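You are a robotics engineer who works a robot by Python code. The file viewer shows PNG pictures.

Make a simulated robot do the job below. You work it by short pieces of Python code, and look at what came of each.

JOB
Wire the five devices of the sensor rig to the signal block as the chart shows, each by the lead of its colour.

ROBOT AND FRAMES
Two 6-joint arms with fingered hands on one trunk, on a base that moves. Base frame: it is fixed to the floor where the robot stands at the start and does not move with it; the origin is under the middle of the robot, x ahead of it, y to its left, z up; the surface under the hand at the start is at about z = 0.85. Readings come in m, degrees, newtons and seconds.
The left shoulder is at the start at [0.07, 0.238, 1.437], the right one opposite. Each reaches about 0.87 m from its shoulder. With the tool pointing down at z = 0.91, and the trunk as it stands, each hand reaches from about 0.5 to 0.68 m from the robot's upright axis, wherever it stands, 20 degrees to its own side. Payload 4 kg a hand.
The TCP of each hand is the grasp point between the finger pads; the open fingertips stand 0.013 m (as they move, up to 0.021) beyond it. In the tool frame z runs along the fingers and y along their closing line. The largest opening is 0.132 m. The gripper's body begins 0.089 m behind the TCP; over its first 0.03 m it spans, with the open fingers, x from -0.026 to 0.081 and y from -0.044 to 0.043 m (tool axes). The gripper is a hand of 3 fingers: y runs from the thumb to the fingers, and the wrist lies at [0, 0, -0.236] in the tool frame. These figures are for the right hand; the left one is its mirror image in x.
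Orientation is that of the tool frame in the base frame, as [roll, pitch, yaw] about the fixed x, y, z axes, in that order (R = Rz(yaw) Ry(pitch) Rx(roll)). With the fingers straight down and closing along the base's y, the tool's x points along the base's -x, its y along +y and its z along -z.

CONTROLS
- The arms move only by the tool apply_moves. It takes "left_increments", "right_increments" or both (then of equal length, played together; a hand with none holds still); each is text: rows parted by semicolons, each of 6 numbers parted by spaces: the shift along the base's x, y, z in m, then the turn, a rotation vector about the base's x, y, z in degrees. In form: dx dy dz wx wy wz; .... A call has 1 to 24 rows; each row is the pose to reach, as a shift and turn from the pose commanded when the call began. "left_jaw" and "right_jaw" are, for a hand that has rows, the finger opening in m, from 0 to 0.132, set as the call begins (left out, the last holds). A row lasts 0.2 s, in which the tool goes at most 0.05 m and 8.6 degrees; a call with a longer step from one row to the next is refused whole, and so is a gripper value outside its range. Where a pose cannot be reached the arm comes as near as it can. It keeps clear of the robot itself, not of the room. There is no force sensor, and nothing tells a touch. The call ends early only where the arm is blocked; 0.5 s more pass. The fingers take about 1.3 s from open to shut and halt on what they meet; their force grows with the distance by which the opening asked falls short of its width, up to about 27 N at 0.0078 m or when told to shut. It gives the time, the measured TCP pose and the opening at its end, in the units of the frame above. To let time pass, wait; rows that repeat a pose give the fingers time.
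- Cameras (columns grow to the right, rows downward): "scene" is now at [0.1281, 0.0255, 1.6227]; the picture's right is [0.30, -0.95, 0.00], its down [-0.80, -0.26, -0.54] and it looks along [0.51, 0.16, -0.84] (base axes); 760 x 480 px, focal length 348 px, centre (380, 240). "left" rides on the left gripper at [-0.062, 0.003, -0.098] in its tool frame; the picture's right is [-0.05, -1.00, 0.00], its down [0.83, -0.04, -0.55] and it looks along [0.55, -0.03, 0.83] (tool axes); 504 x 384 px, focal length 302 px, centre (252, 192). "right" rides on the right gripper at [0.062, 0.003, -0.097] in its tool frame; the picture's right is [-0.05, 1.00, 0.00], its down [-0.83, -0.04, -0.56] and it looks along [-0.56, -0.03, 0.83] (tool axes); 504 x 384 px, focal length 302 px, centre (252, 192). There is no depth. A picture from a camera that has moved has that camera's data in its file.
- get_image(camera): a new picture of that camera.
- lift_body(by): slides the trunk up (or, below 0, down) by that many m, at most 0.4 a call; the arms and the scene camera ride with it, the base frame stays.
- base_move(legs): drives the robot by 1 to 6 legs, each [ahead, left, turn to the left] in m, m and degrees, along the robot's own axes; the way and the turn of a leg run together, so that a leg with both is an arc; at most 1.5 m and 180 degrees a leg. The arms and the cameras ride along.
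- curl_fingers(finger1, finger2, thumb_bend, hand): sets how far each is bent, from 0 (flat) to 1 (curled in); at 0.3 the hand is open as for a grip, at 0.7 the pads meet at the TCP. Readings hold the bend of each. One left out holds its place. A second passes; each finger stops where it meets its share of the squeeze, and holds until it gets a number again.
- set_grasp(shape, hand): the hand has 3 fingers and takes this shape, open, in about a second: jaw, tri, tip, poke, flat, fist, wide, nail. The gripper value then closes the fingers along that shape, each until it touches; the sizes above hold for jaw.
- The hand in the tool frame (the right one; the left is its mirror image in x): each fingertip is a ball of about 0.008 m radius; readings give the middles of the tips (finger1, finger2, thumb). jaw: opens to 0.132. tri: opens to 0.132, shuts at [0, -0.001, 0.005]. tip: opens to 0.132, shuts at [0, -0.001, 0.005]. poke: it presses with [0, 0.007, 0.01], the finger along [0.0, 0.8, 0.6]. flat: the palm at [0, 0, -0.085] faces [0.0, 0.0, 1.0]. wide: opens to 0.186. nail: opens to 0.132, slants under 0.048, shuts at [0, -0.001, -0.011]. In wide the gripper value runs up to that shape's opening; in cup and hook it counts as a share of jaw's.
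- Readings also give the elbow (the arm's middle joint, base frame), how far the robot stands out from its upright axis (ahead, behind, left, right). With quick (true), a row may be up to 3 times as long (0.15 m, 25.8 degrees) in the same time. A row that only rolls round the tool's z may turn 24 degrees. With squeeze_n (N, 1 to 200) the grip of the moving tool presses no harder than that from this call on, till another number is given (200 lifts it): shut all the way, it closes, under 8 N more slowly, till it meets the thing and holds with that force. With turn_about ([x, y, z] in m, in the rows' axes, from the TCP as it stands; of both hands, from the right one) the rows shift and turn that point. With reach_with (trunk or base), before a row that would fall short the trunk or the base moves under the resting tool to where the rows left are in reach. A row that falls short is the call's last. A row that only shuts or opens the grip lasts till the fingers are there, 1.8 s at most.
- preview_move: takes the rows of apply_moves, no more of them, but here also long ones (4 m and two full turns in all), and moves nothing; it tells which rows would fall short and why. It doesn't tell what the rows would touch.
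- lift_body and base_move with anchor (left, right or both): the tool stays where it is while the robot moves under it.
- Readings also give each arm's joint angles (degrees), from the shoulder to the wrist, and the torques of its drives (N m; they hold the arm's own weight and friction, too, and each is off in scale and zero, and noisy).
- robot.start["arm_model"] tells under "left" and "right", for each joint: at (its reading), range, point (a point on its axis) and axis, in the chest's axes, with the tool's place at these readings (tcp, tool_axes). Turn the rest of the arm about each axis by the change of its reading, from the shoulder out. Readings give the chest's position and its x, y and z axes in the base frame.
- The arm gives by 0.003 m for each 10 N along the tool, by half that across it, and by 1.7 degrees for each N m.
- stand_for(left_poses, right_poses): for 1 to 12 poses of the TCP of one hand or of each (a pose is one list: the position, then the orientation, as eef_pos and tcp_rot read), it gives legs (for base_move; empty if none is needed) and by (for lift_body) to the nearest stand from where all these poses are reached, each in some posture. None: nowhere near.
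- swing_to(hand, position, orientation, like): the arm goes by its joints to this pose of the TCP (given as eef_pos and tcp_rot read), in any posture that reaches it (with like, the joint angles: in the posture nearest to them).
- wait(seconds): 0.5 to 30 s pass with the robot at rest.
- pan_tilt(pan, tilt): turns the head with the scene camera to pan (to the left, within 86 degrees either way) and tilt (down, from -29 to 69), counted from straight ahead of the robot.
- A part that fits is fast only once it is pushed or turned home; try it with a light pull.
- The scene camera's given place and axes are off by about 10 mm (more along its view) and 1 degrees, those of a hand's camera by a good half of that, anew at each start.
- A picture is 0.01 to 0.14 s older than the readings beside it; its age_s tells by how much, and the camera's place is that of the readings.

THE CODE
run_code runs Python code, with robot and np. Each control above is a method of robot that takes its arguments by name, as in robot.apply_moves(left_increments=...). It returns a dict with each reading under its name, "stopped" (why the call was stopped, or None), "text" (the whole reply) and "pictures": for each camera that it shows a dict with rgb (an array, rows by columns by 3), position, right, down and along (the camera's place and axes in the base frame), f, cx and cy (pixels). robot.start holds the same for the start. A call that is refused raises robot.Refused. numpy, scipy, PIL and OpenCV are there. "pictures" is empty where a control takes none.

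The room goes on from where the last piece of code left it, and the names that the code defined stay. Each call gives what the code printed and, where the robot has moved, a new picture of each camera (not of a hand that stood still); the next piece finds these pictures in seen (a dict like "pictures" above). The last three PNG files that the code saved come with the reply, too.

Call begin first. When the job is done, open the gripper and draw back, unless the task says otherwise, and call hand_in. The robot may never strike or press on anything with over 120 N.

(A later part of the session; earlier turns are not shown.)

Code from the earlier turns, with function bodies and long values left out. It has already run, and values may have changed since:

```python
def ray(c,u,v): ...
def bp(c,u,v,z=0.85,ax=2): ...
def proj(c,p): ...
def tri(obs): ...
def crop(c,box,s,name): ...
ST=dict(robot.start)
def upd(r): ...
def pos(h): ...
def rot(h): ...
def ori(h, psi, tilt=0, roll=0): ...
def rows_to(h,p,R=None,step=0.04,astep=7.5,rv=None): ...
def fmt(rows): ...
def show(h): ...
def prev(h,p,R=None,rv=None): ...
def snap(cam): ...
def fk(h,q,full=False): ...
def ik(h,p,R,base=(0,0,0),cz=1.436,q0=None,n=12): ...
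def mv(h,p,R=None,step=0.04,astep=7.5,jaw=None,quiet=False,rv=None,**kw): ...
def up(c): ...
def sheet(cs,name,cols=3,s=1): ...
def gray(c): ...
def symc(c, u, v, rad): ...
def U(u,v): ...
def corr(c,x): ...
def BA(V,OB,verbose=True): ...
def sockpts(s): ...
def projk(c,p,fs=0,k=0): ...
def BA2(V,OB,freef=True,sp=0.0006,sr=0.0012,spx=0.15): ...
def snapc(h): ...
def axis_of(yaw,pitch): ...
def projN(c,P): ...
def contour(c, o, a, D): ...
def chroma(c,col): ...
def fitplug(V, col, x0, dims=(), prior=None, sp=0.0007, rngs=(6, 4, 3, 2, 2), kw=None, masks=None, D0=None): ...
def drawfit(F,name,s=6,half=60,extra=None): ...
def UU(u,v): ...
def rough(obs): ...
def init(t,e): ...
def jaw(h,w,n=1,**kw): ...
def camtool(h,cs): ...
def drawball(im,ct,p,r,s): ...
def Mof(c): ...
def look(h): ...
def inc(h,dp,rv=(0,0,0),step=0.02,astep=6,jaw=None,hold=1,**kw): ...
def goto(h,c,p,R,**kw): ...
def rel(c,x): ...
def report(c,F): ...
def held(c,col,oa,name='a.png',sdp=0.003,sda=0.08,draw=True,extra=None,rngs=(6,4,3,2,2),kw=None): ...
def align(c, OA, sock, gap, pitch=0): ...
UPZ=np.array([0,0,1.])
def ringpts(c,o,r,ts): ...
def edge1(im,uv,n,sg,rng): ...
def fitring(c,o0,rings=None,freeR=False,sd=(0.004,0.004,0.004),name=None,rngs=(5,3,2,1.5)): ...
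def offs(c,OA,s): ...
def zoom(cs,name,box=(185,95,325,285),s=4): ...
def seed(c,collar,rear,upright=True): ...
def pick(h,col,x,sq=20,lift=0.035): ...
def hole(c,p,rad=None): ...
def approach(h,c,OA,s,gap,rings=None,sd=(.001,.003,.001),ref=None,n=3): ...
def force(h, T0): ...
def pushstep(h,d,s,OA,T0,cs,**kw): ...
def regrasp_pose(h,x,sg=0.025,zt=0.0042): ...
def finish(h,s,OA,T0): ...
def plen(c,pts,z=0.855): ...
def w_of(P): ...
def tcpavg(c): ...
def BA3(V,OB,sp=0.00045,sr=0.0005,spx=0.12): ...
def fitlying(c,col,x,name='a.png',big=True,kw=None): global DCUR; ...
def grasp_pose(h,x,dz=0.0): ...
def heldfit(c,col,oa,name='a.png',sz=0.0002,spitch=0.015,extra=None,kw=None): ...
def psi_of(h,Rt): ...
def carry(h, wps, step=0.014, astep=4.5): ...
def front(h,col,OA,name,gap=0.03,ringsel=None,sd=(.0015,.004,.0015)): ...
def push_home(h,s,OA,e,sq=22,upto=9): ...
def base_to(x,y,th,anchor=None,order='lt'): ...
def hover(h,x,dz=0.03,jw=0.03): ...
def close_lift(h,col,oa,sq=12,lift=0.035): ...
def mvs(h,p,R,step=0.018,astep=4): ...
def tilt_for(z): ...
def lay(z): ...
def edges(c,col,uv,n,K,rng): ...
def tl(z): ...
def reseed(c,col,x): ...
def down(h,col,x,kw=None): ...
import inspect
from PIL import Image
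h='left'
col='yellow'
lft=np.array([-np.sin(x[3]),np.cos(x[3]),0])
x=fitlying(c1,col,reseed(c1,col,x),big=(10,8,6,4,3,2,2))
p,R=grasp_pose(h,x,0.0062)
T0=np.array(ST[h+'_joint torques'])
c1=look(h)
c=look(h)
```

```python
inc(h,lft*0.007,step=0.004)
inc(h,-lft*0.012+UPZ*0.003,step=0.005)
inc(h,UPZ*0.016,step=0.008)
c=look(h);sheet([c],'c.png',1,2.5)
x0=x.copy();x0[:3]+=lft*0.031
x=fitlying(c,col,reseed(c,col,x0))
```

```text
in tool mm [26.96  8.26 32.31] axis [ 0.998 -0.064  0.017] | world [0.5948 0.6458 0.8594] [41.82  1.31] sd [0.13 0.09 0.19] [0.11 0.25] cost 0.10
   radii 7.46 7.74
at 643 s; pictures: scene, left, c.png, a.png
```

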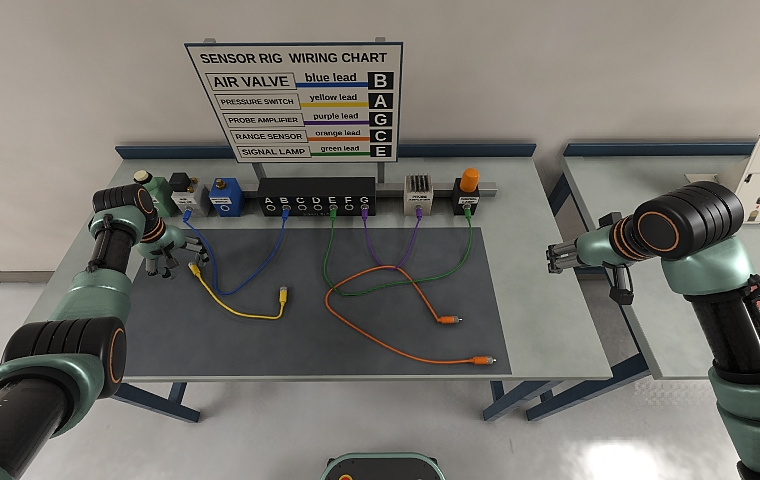

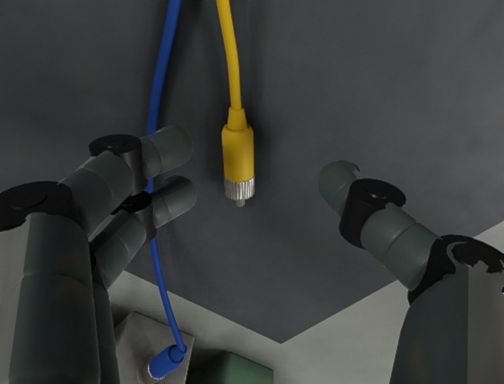

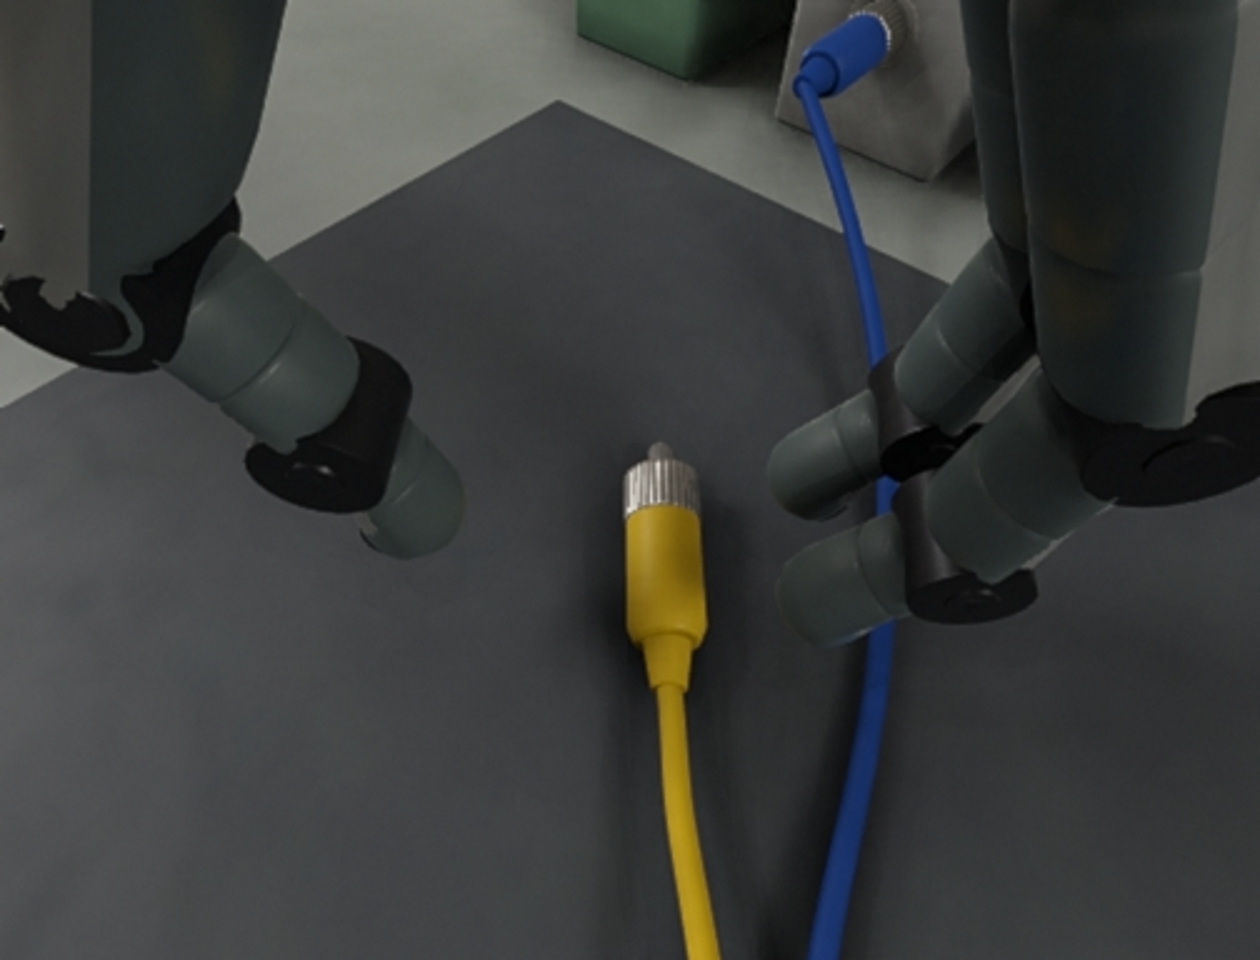

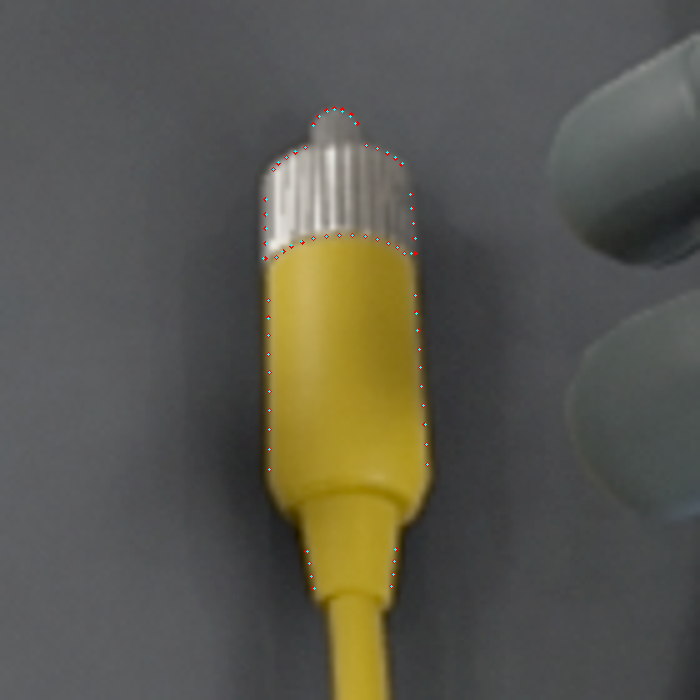

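```python
c=hover(h,x,dz=0.024,jw=0.03)
x=fitlying(c,col,x)
c,x,oa=down(h,col,x)
c,OA=close_lift(h,col,oa)
```

```text
left t 647.7 pos [0.5767 0.6286 0.889 ] rot [179.3, -2.0, 41.9] open 0.0301 q [38.3, 22.1, 0.0, 41.2, 17.3, -79.8, -67.6]
in tool mm [24.08 -0.9  30.03] axis [1.    0.013 0.013] | world [0.5953 0.6454 0.8594] [41.13  1.32] sd [0.11 0.11 0.19] [0.11 0.24] cost 0.12
   radii 7.52 7.9
in tool mm [23.58  0.38 21.91] axis [1.    0.004 0.022] | world [0.5953 0.6454 0.8595] [41.13  1.5 ] sd [10.  10.   0.2] [17.19  0.29] cost nan
   radii 7.57 8.03
in tool mm [24.67 -1.78  6.9 ] axis [ 1.    -0.006  0.017] | world [0.5953 0.6454 0.8595] [41.13  1.5 ] sd [10.  10.   0.2] [17.19  0.29] cost nan
   radii 7.57 8.03
   d [-0.9  0.7 -0.9] yaw 0.3 F [-0.1 -0.7  0.3] z 0.8654
in tool mm [25.11 -0.45  7.48] axis [1.    0.005 0.018] | world [0.5953 0.6454 0.8595] [41.13  1.5 ] sd [10.  10.   0.2] [17.19  0.29] cost nan
   radii 7.57 8.03
   d [ 0.1  0.1 -1.4] yaw -0.3 F [-0.6  0.  -4. ] z 0.8659
open 0.0 [0.71, 0.71, 0.7] [[-0.0118, 0.0053, 0.005], [0.0117, 0.0041, 0.0053], [-0.0002, -0.0058, 0.0039]] None
settled 0.0 [[-0.012, 0.0037, 0.0037], [0.0122, 0.0018, 0.0053], [-0.0004, -0.0039, 0.0022]]
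in tool mm [16.85  2.28  7.21] axis [0.967 0.253 0.021] | world [0.591  0.6385 0.8581] [26.72  1.38] sd [0.19 0.15 0.2 ] [0.71 0.72] cost 1.77
BAD GRIP
at 657 s; pictures: scene, left, a.png, b.png, c.png
```

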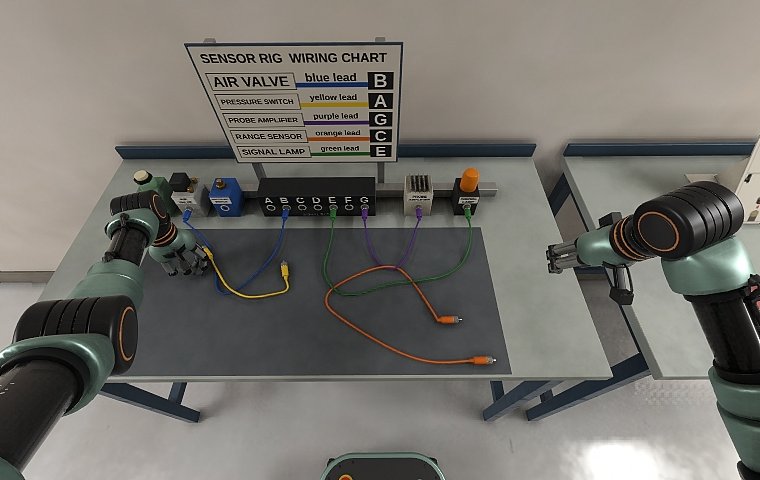

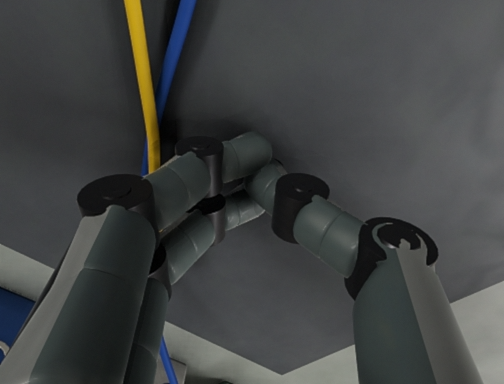

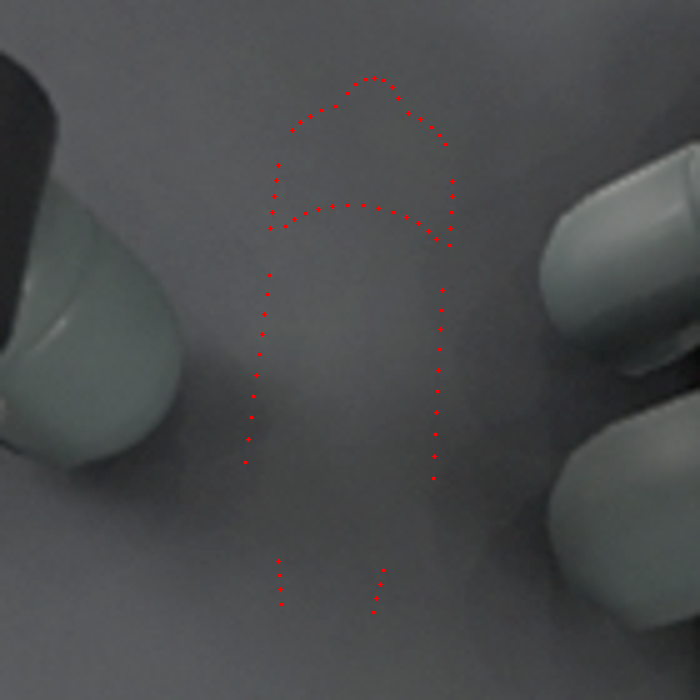

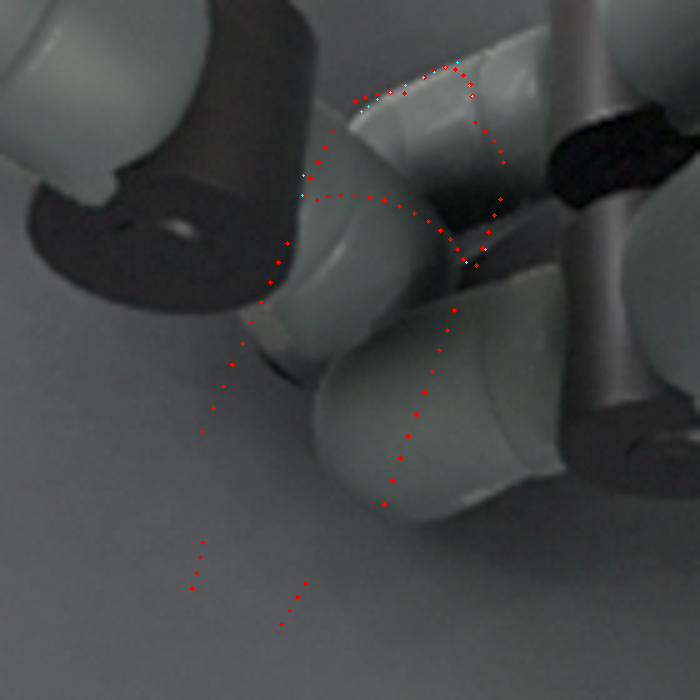

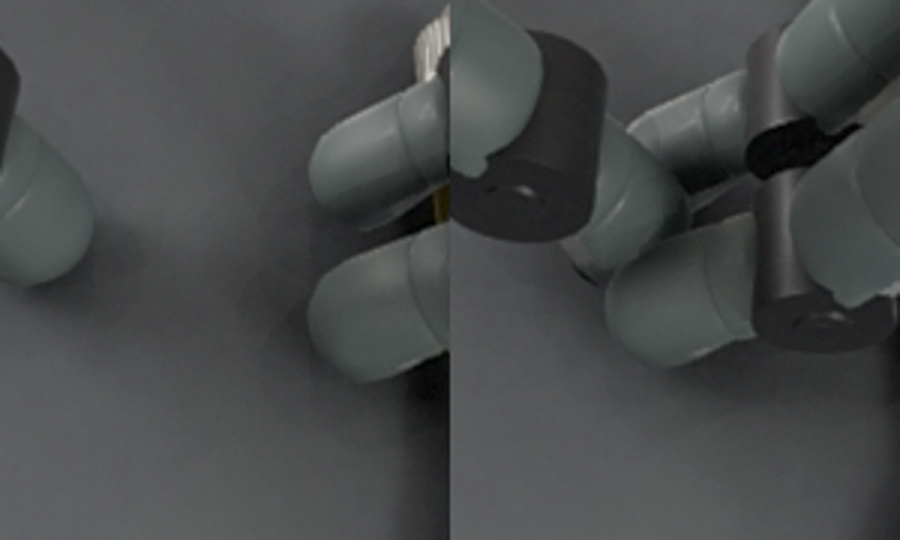

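```python
inc(h,lft*0.004+UPZ*0.004,step=0.006,hold=0)
inc(h,UPZ*0.05,step=0.012)
jaw(h,0.05)
c1=look(h);upd(robot.wait(seconds=3));c=look(h);sheet([c1,c],'a.png',2,1.8)
sc=snap('scene');Image.fromarray(sc['rgb'][150:390,100:420]).resize((1280,960),Image.LANCZOS).save('b.png')
```

```text
open 0.0488 [0.55, 0.55, 0.55] [[-0.0112, 0.0319, 0.0052], [0.0127, 0.0329, 0.0052], [0.0005, -0.0341, 0.0046]] None
at 665 s; pictures: scene, left, a.png, b.png
```

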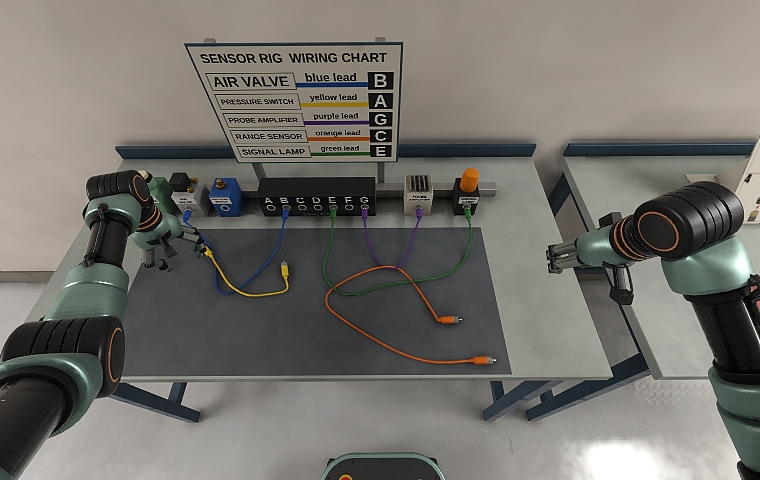

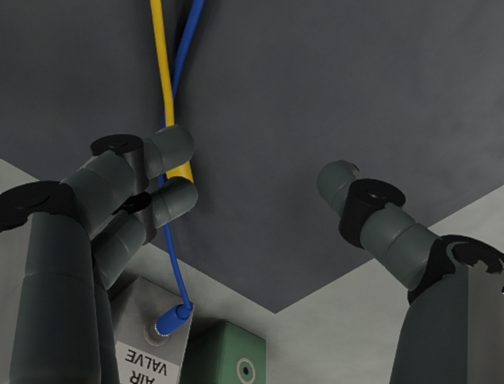

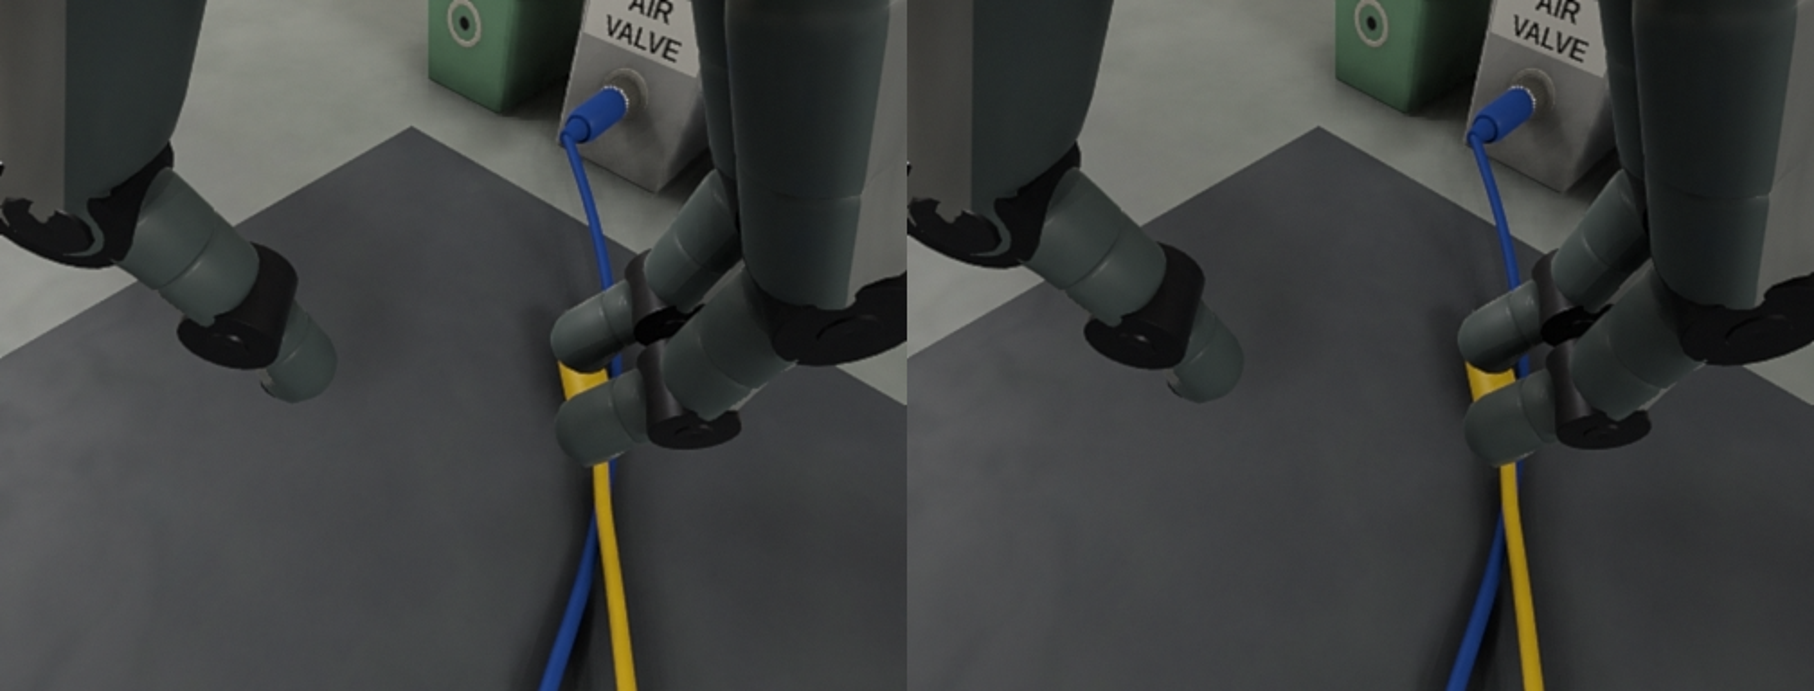

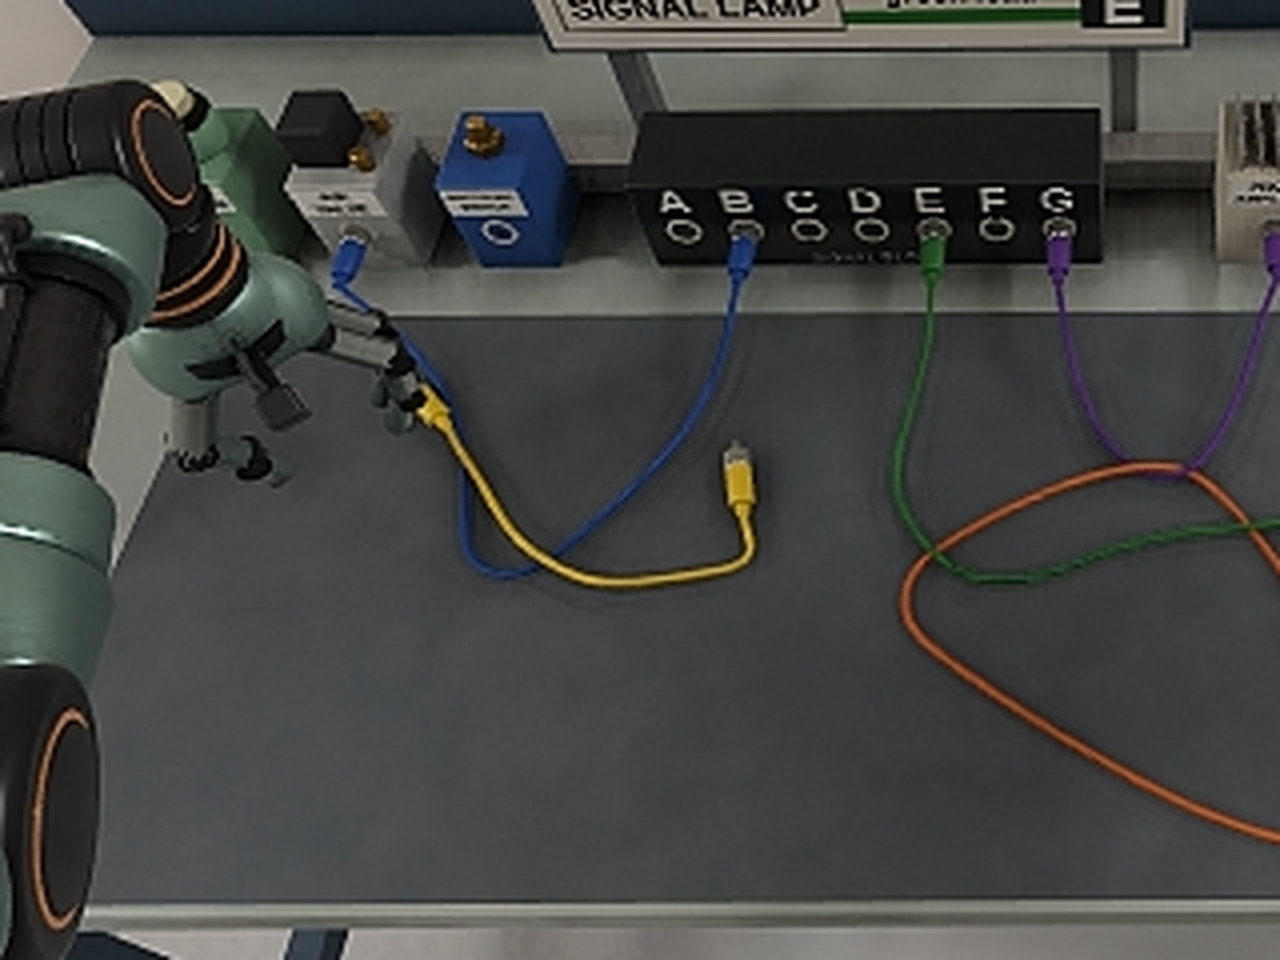

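```python
inc(h,-lft*0.036+np.array([0.012,0.012,-0.01]),[0,0,6],step=0.02)
c=look(h);sheet([c],'a.png',1,2.5);show(h)
```

```text
left t 665.9 pos [0.6088 0.6169 0.9077] rot [178.7, -2.5, 47.4] open 0.0495 q [45.5, 19.7, 0.0, 33.8, 13.9, -78.2, -62.1]
at 666 s; pictures: scene, left, a.png
```

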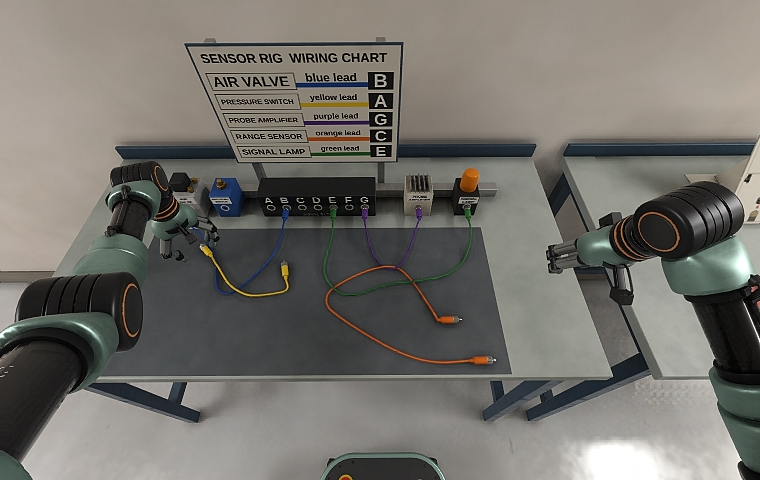

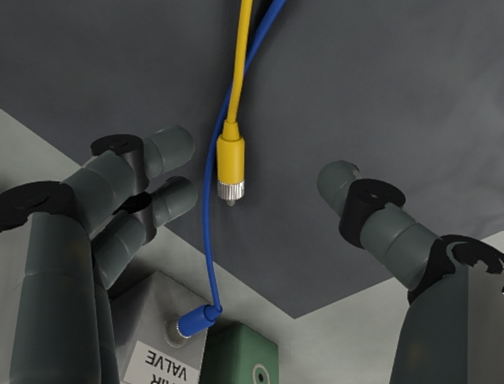

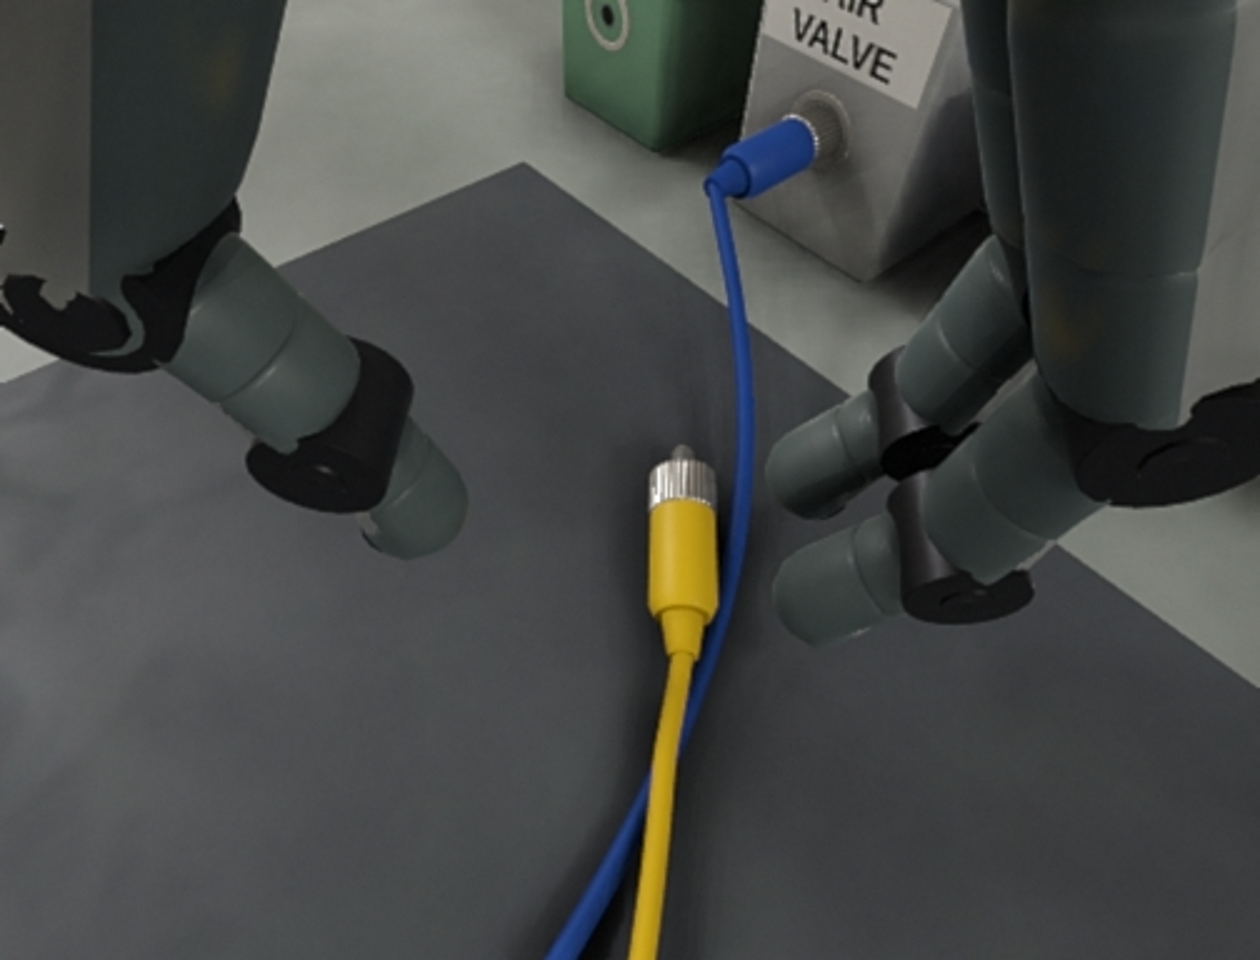

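```python
x=fitlying(c,col,seed(c,(683/2.5,482/2.5),(684/2.5,635/2.5)))
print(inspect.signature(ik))
for b_ in [(0.13,0.26,3),(0.15,0.26,3),(0.15,0.22,3)]:
    for P,ps in [((0.60,0.635,0.865),47),((0.73,0.596,0.896),2.7),((0.735,0.471,0.896),2.7)]:
        print(b_,P,ik('left',np.array(P),ori('left',ps,2),b_,1.40))
```

```text
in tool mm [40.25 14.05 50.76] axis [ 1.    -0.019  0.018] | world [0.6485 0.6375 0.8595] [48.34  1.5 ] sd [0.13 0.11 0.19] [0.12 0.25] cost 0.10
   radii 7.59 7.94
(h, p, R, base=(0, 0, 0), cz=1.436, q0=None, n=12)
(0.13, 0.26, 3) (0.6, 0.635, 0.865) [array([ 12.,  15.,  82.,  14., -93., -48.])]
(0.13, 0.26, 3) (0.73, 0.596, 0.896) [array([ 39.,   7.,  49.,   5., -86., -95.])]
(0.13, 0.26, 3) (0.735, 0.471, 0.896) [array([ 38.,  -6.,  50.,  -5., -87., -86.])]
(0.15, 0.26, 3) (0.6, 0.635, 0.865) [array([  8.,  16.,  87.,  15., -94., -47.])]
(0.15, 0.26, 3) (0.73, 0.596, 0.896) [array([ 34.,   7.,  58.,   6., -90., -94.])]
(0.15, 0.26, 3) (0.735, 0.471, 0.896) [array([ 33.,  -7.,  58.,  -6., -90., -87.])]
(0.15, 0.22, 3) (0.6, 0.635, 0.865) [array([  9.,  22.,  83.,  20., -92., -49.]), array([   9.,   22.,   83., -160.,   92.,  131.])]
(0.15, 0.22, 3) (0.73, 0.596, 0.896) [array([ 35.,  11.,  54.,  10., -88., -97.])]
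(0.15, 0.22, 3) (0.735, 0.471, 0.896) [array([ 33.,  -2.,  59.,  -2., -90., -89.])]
at 666 s; pictures: a.png
```

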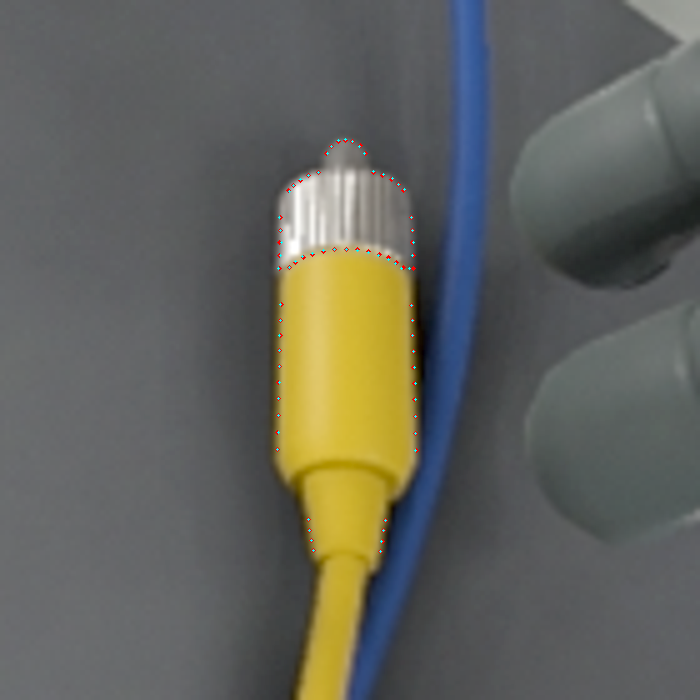

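```python
base_to(0.145,0.24,3,anchor='left');show(h);show('right')
c=look(h);x=fitlying(c,col,reseed(c,col,x))
lft=np.array([-np.sin(x[3]),np.cos(x[3]),0])
p,R=grasp_pose(h,x,0.022)
inc(h,p+lft*0.007-c['tcp'],(R*c['Rt'].inv()).as_rotvec(degrees=True),step=0.015,jaw=0.04)
c1=look(h);x=fitlying(c1,col,reseed(c1,col,x),big=(10,8,6,4,3,2,2))
p,R=grasp_pose(h,x,0.0062);print(p)
T0=np.array(ST[h+'_joint torques'])
goto(h,c1,p+lft*0.0085,R,step=0.005)
c=look(h);print(force(h,T0),c['tcp'])
x=fitlying(c,col,reseed(c,col,x),big=(10,8,6,4,3,2,2))
sheet([c1,c],'b.png',2,1.8)
```

```text
base [0.1461, 0.2384, 2.7] None []
left t 669.5 pos [0.6091 0.6173 0.9076] rot [178.8, -2.5, 47.3] open 0.0495 q [10.4, 18.6, 0.0, 89.5, 17.7, -97.0, -45.9]
right t 669.5 pos [ 0.6191 -0.0712  1.0786] rot [-180.0, 19.9, -177.2] open 0.0279 q [2.8, 37.6, 0.0, 126.4, 36.6, -102.1, -68.3]
in tool mm [39.86 14.16 50.6 ] axis [ 1.    -0.021  0.019] | world [0.6486 0.6376 0.8595] [48.41  1.46] sd [0.13 0.11 0.19] [0.12 0.25] cost 0.10
   radii 7.6 7.9
in tool mm [23.84  5.82 29.19] axis [ 1.    -0.002  0.019] | world [0.6495 0.6367 0.8595] [48.33  1.45] sd [0.11 0.11 0.19] [0.1  0.24] cost 0.11
   radii 7.57 7.86
[0.6331 0.6176 0.8707]
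[ 0.  -0.1  1.1] [0.6268 0.6233 0.8705]
in tool mm [24.61  7.87 12.22] axis [1.   0.   0.02] | world [0.6495 0.6368 0.8595] [48.28  1.4 ] sd [0.12 0.12 0.18] [0.1  0.24] cost 0.18
   radii 7.54 7.89
at 672 s; pictures: scene, right, left, a.png, b.png
```

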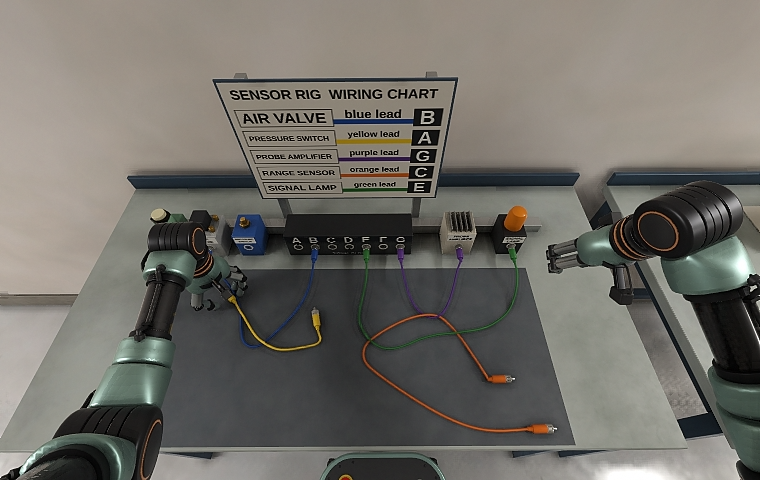

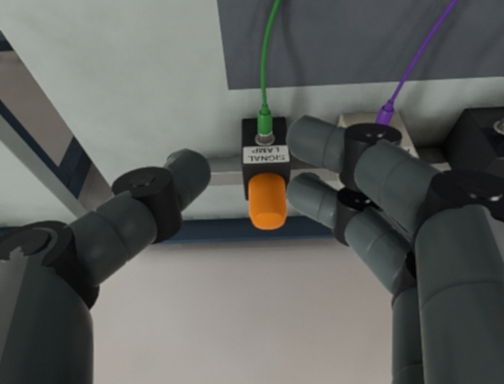

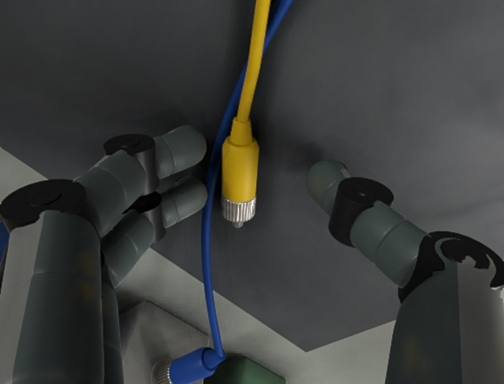

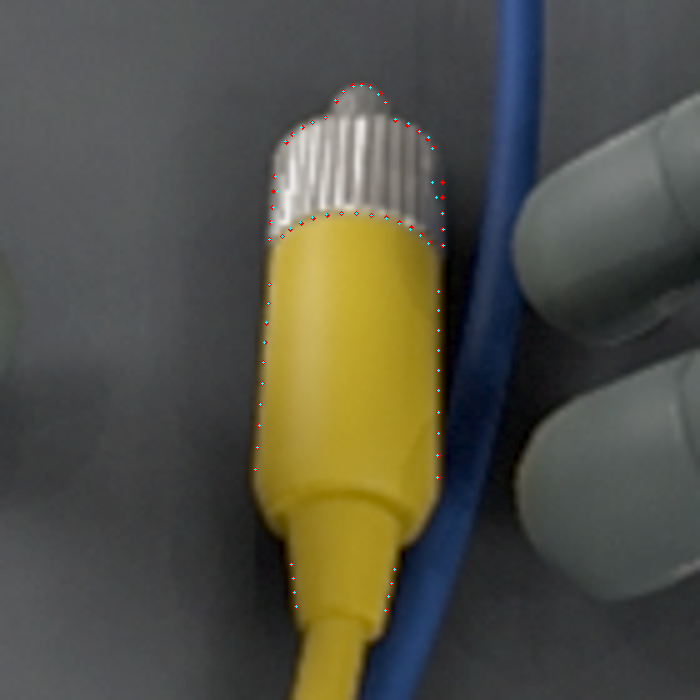

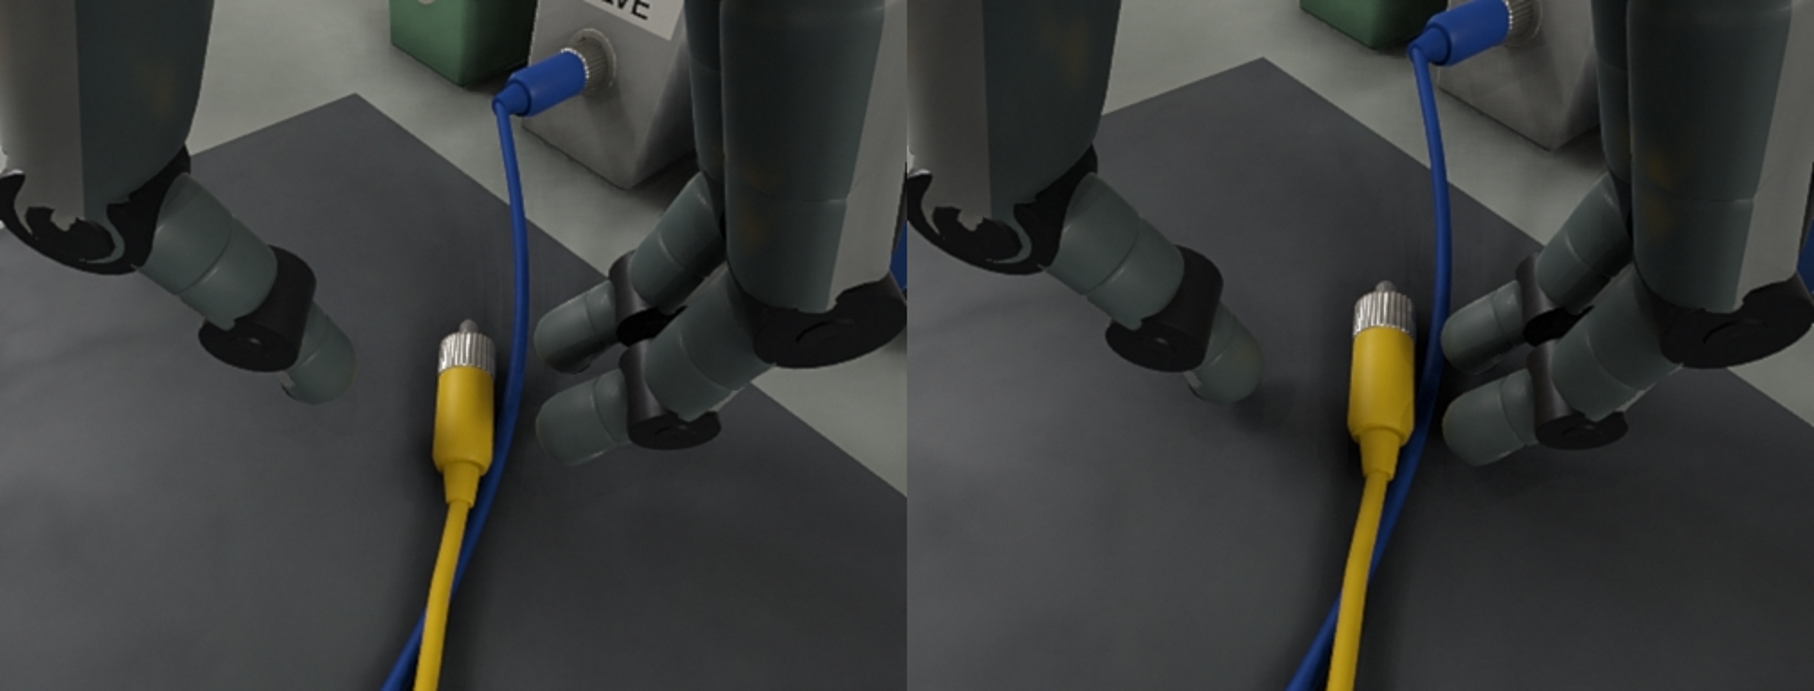

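```python
inc(h,lft*0.012,step=0.004);c1=look(h);print(force(h,T0))
inc(h,lft*0.014,step=0.004,jaw=0.028);c=look(h);print(force(h,T0))
x0=x.copy();x0[:3]+=lft*0.028
x=fitlying(c,col,reseed(c,col,x0),big=(10,8,6,4,3,2,2))
sheet([c1,c],'b.png',2,1.8)
```

```text
[-0.2  0.2 -0.7]
[-0.4  0.1 -0.4]
in tool mm [26.85  7.21 11.91] axis [1.    0.023 0.018] | world [0.6297 0.6567 0.8595] [46.94  1.43] sd [0.14 0.13 0.2 ] [0.14 0.28] cost 0.93
   radii 5.75 5.23
at 675 s; pictures: scene, left, a.png, b.png
```

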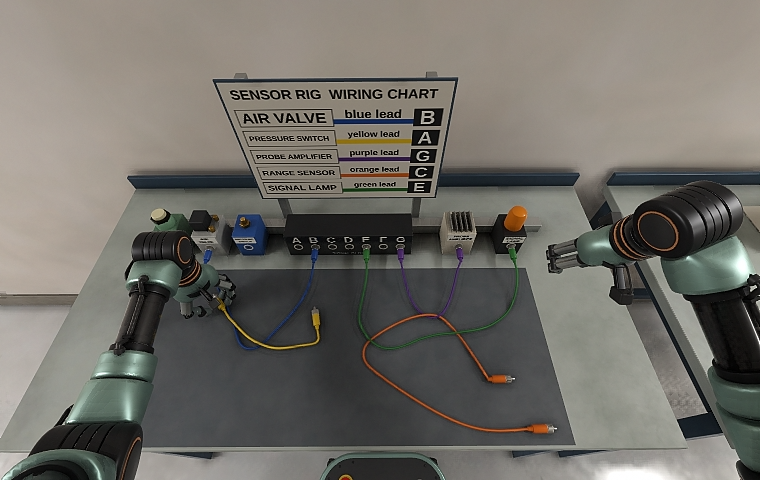

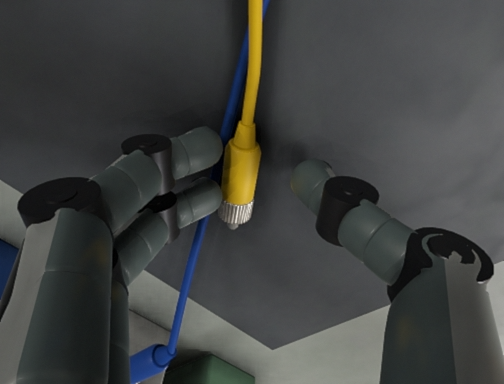

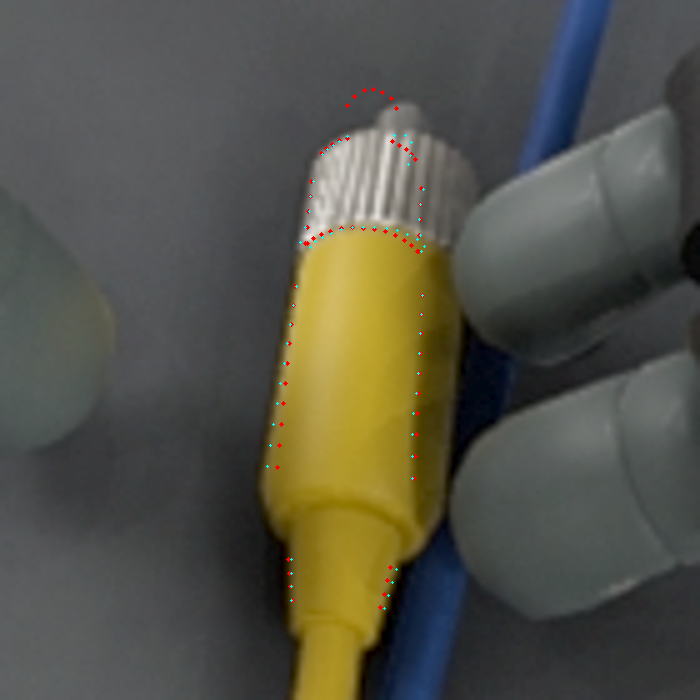

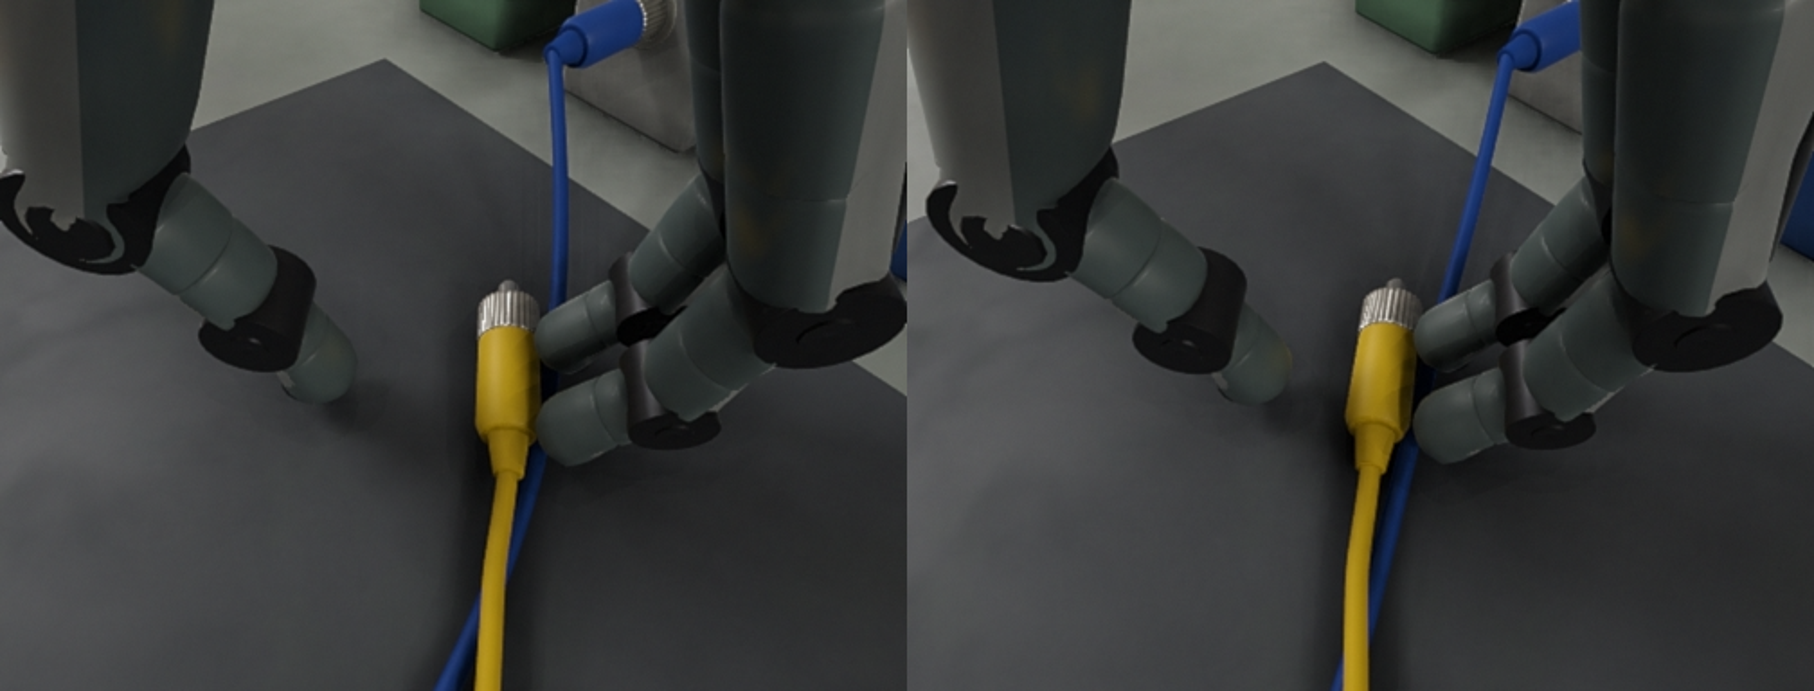

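```python
inc(h,UPZ*0.003,step=0.002,hold=3);c1=look(h);print(force(h,T0),c1['tcp'])
upd(robot.wait(seconds=1));c=look(h)
sheet([c1,c],'b.png',2,1.8)
```

```text
[-0.5  0.2  0. ] [0.6058 0.641  0.8728]
at 677 s; pictures: scene, b.png
```

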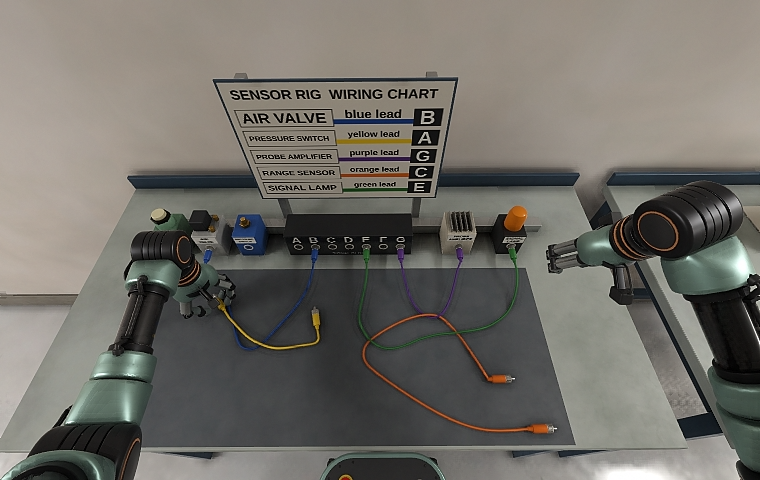

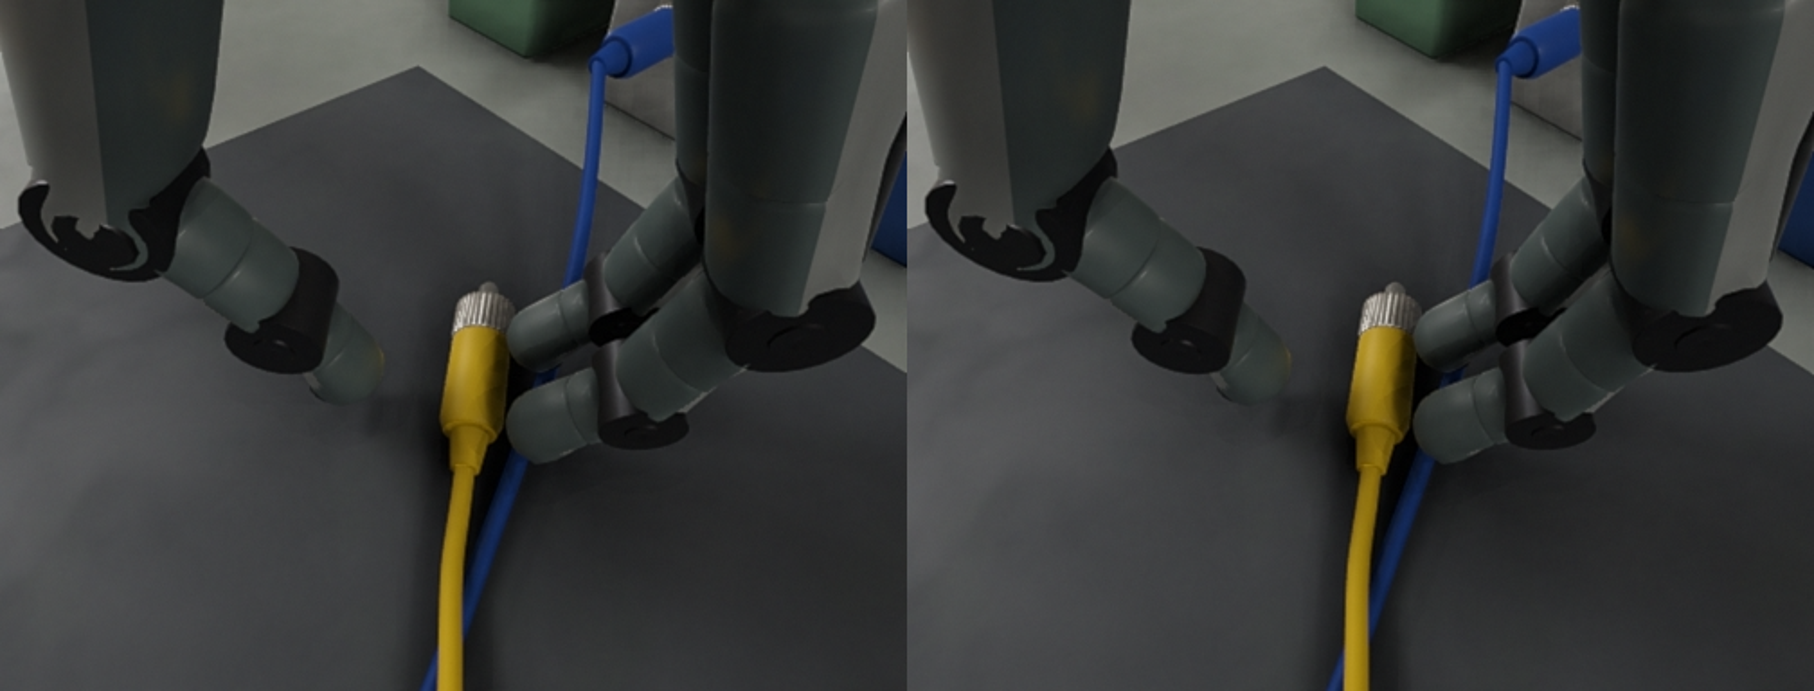

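```python
inc(h,lft*0.009,step=0.003);c1=look(h);print(force(h,T0))
inc(h,lft*0.009,step=0.003);c=look(h);print(force(h,T0))
sheet([c1,c],'b.png',2,1.8)
```

```text
[-0.4  0.2 -0.1]
[-0.1  1.1 -2.6]
at 680 s; pictures: scene, left, b.png
```

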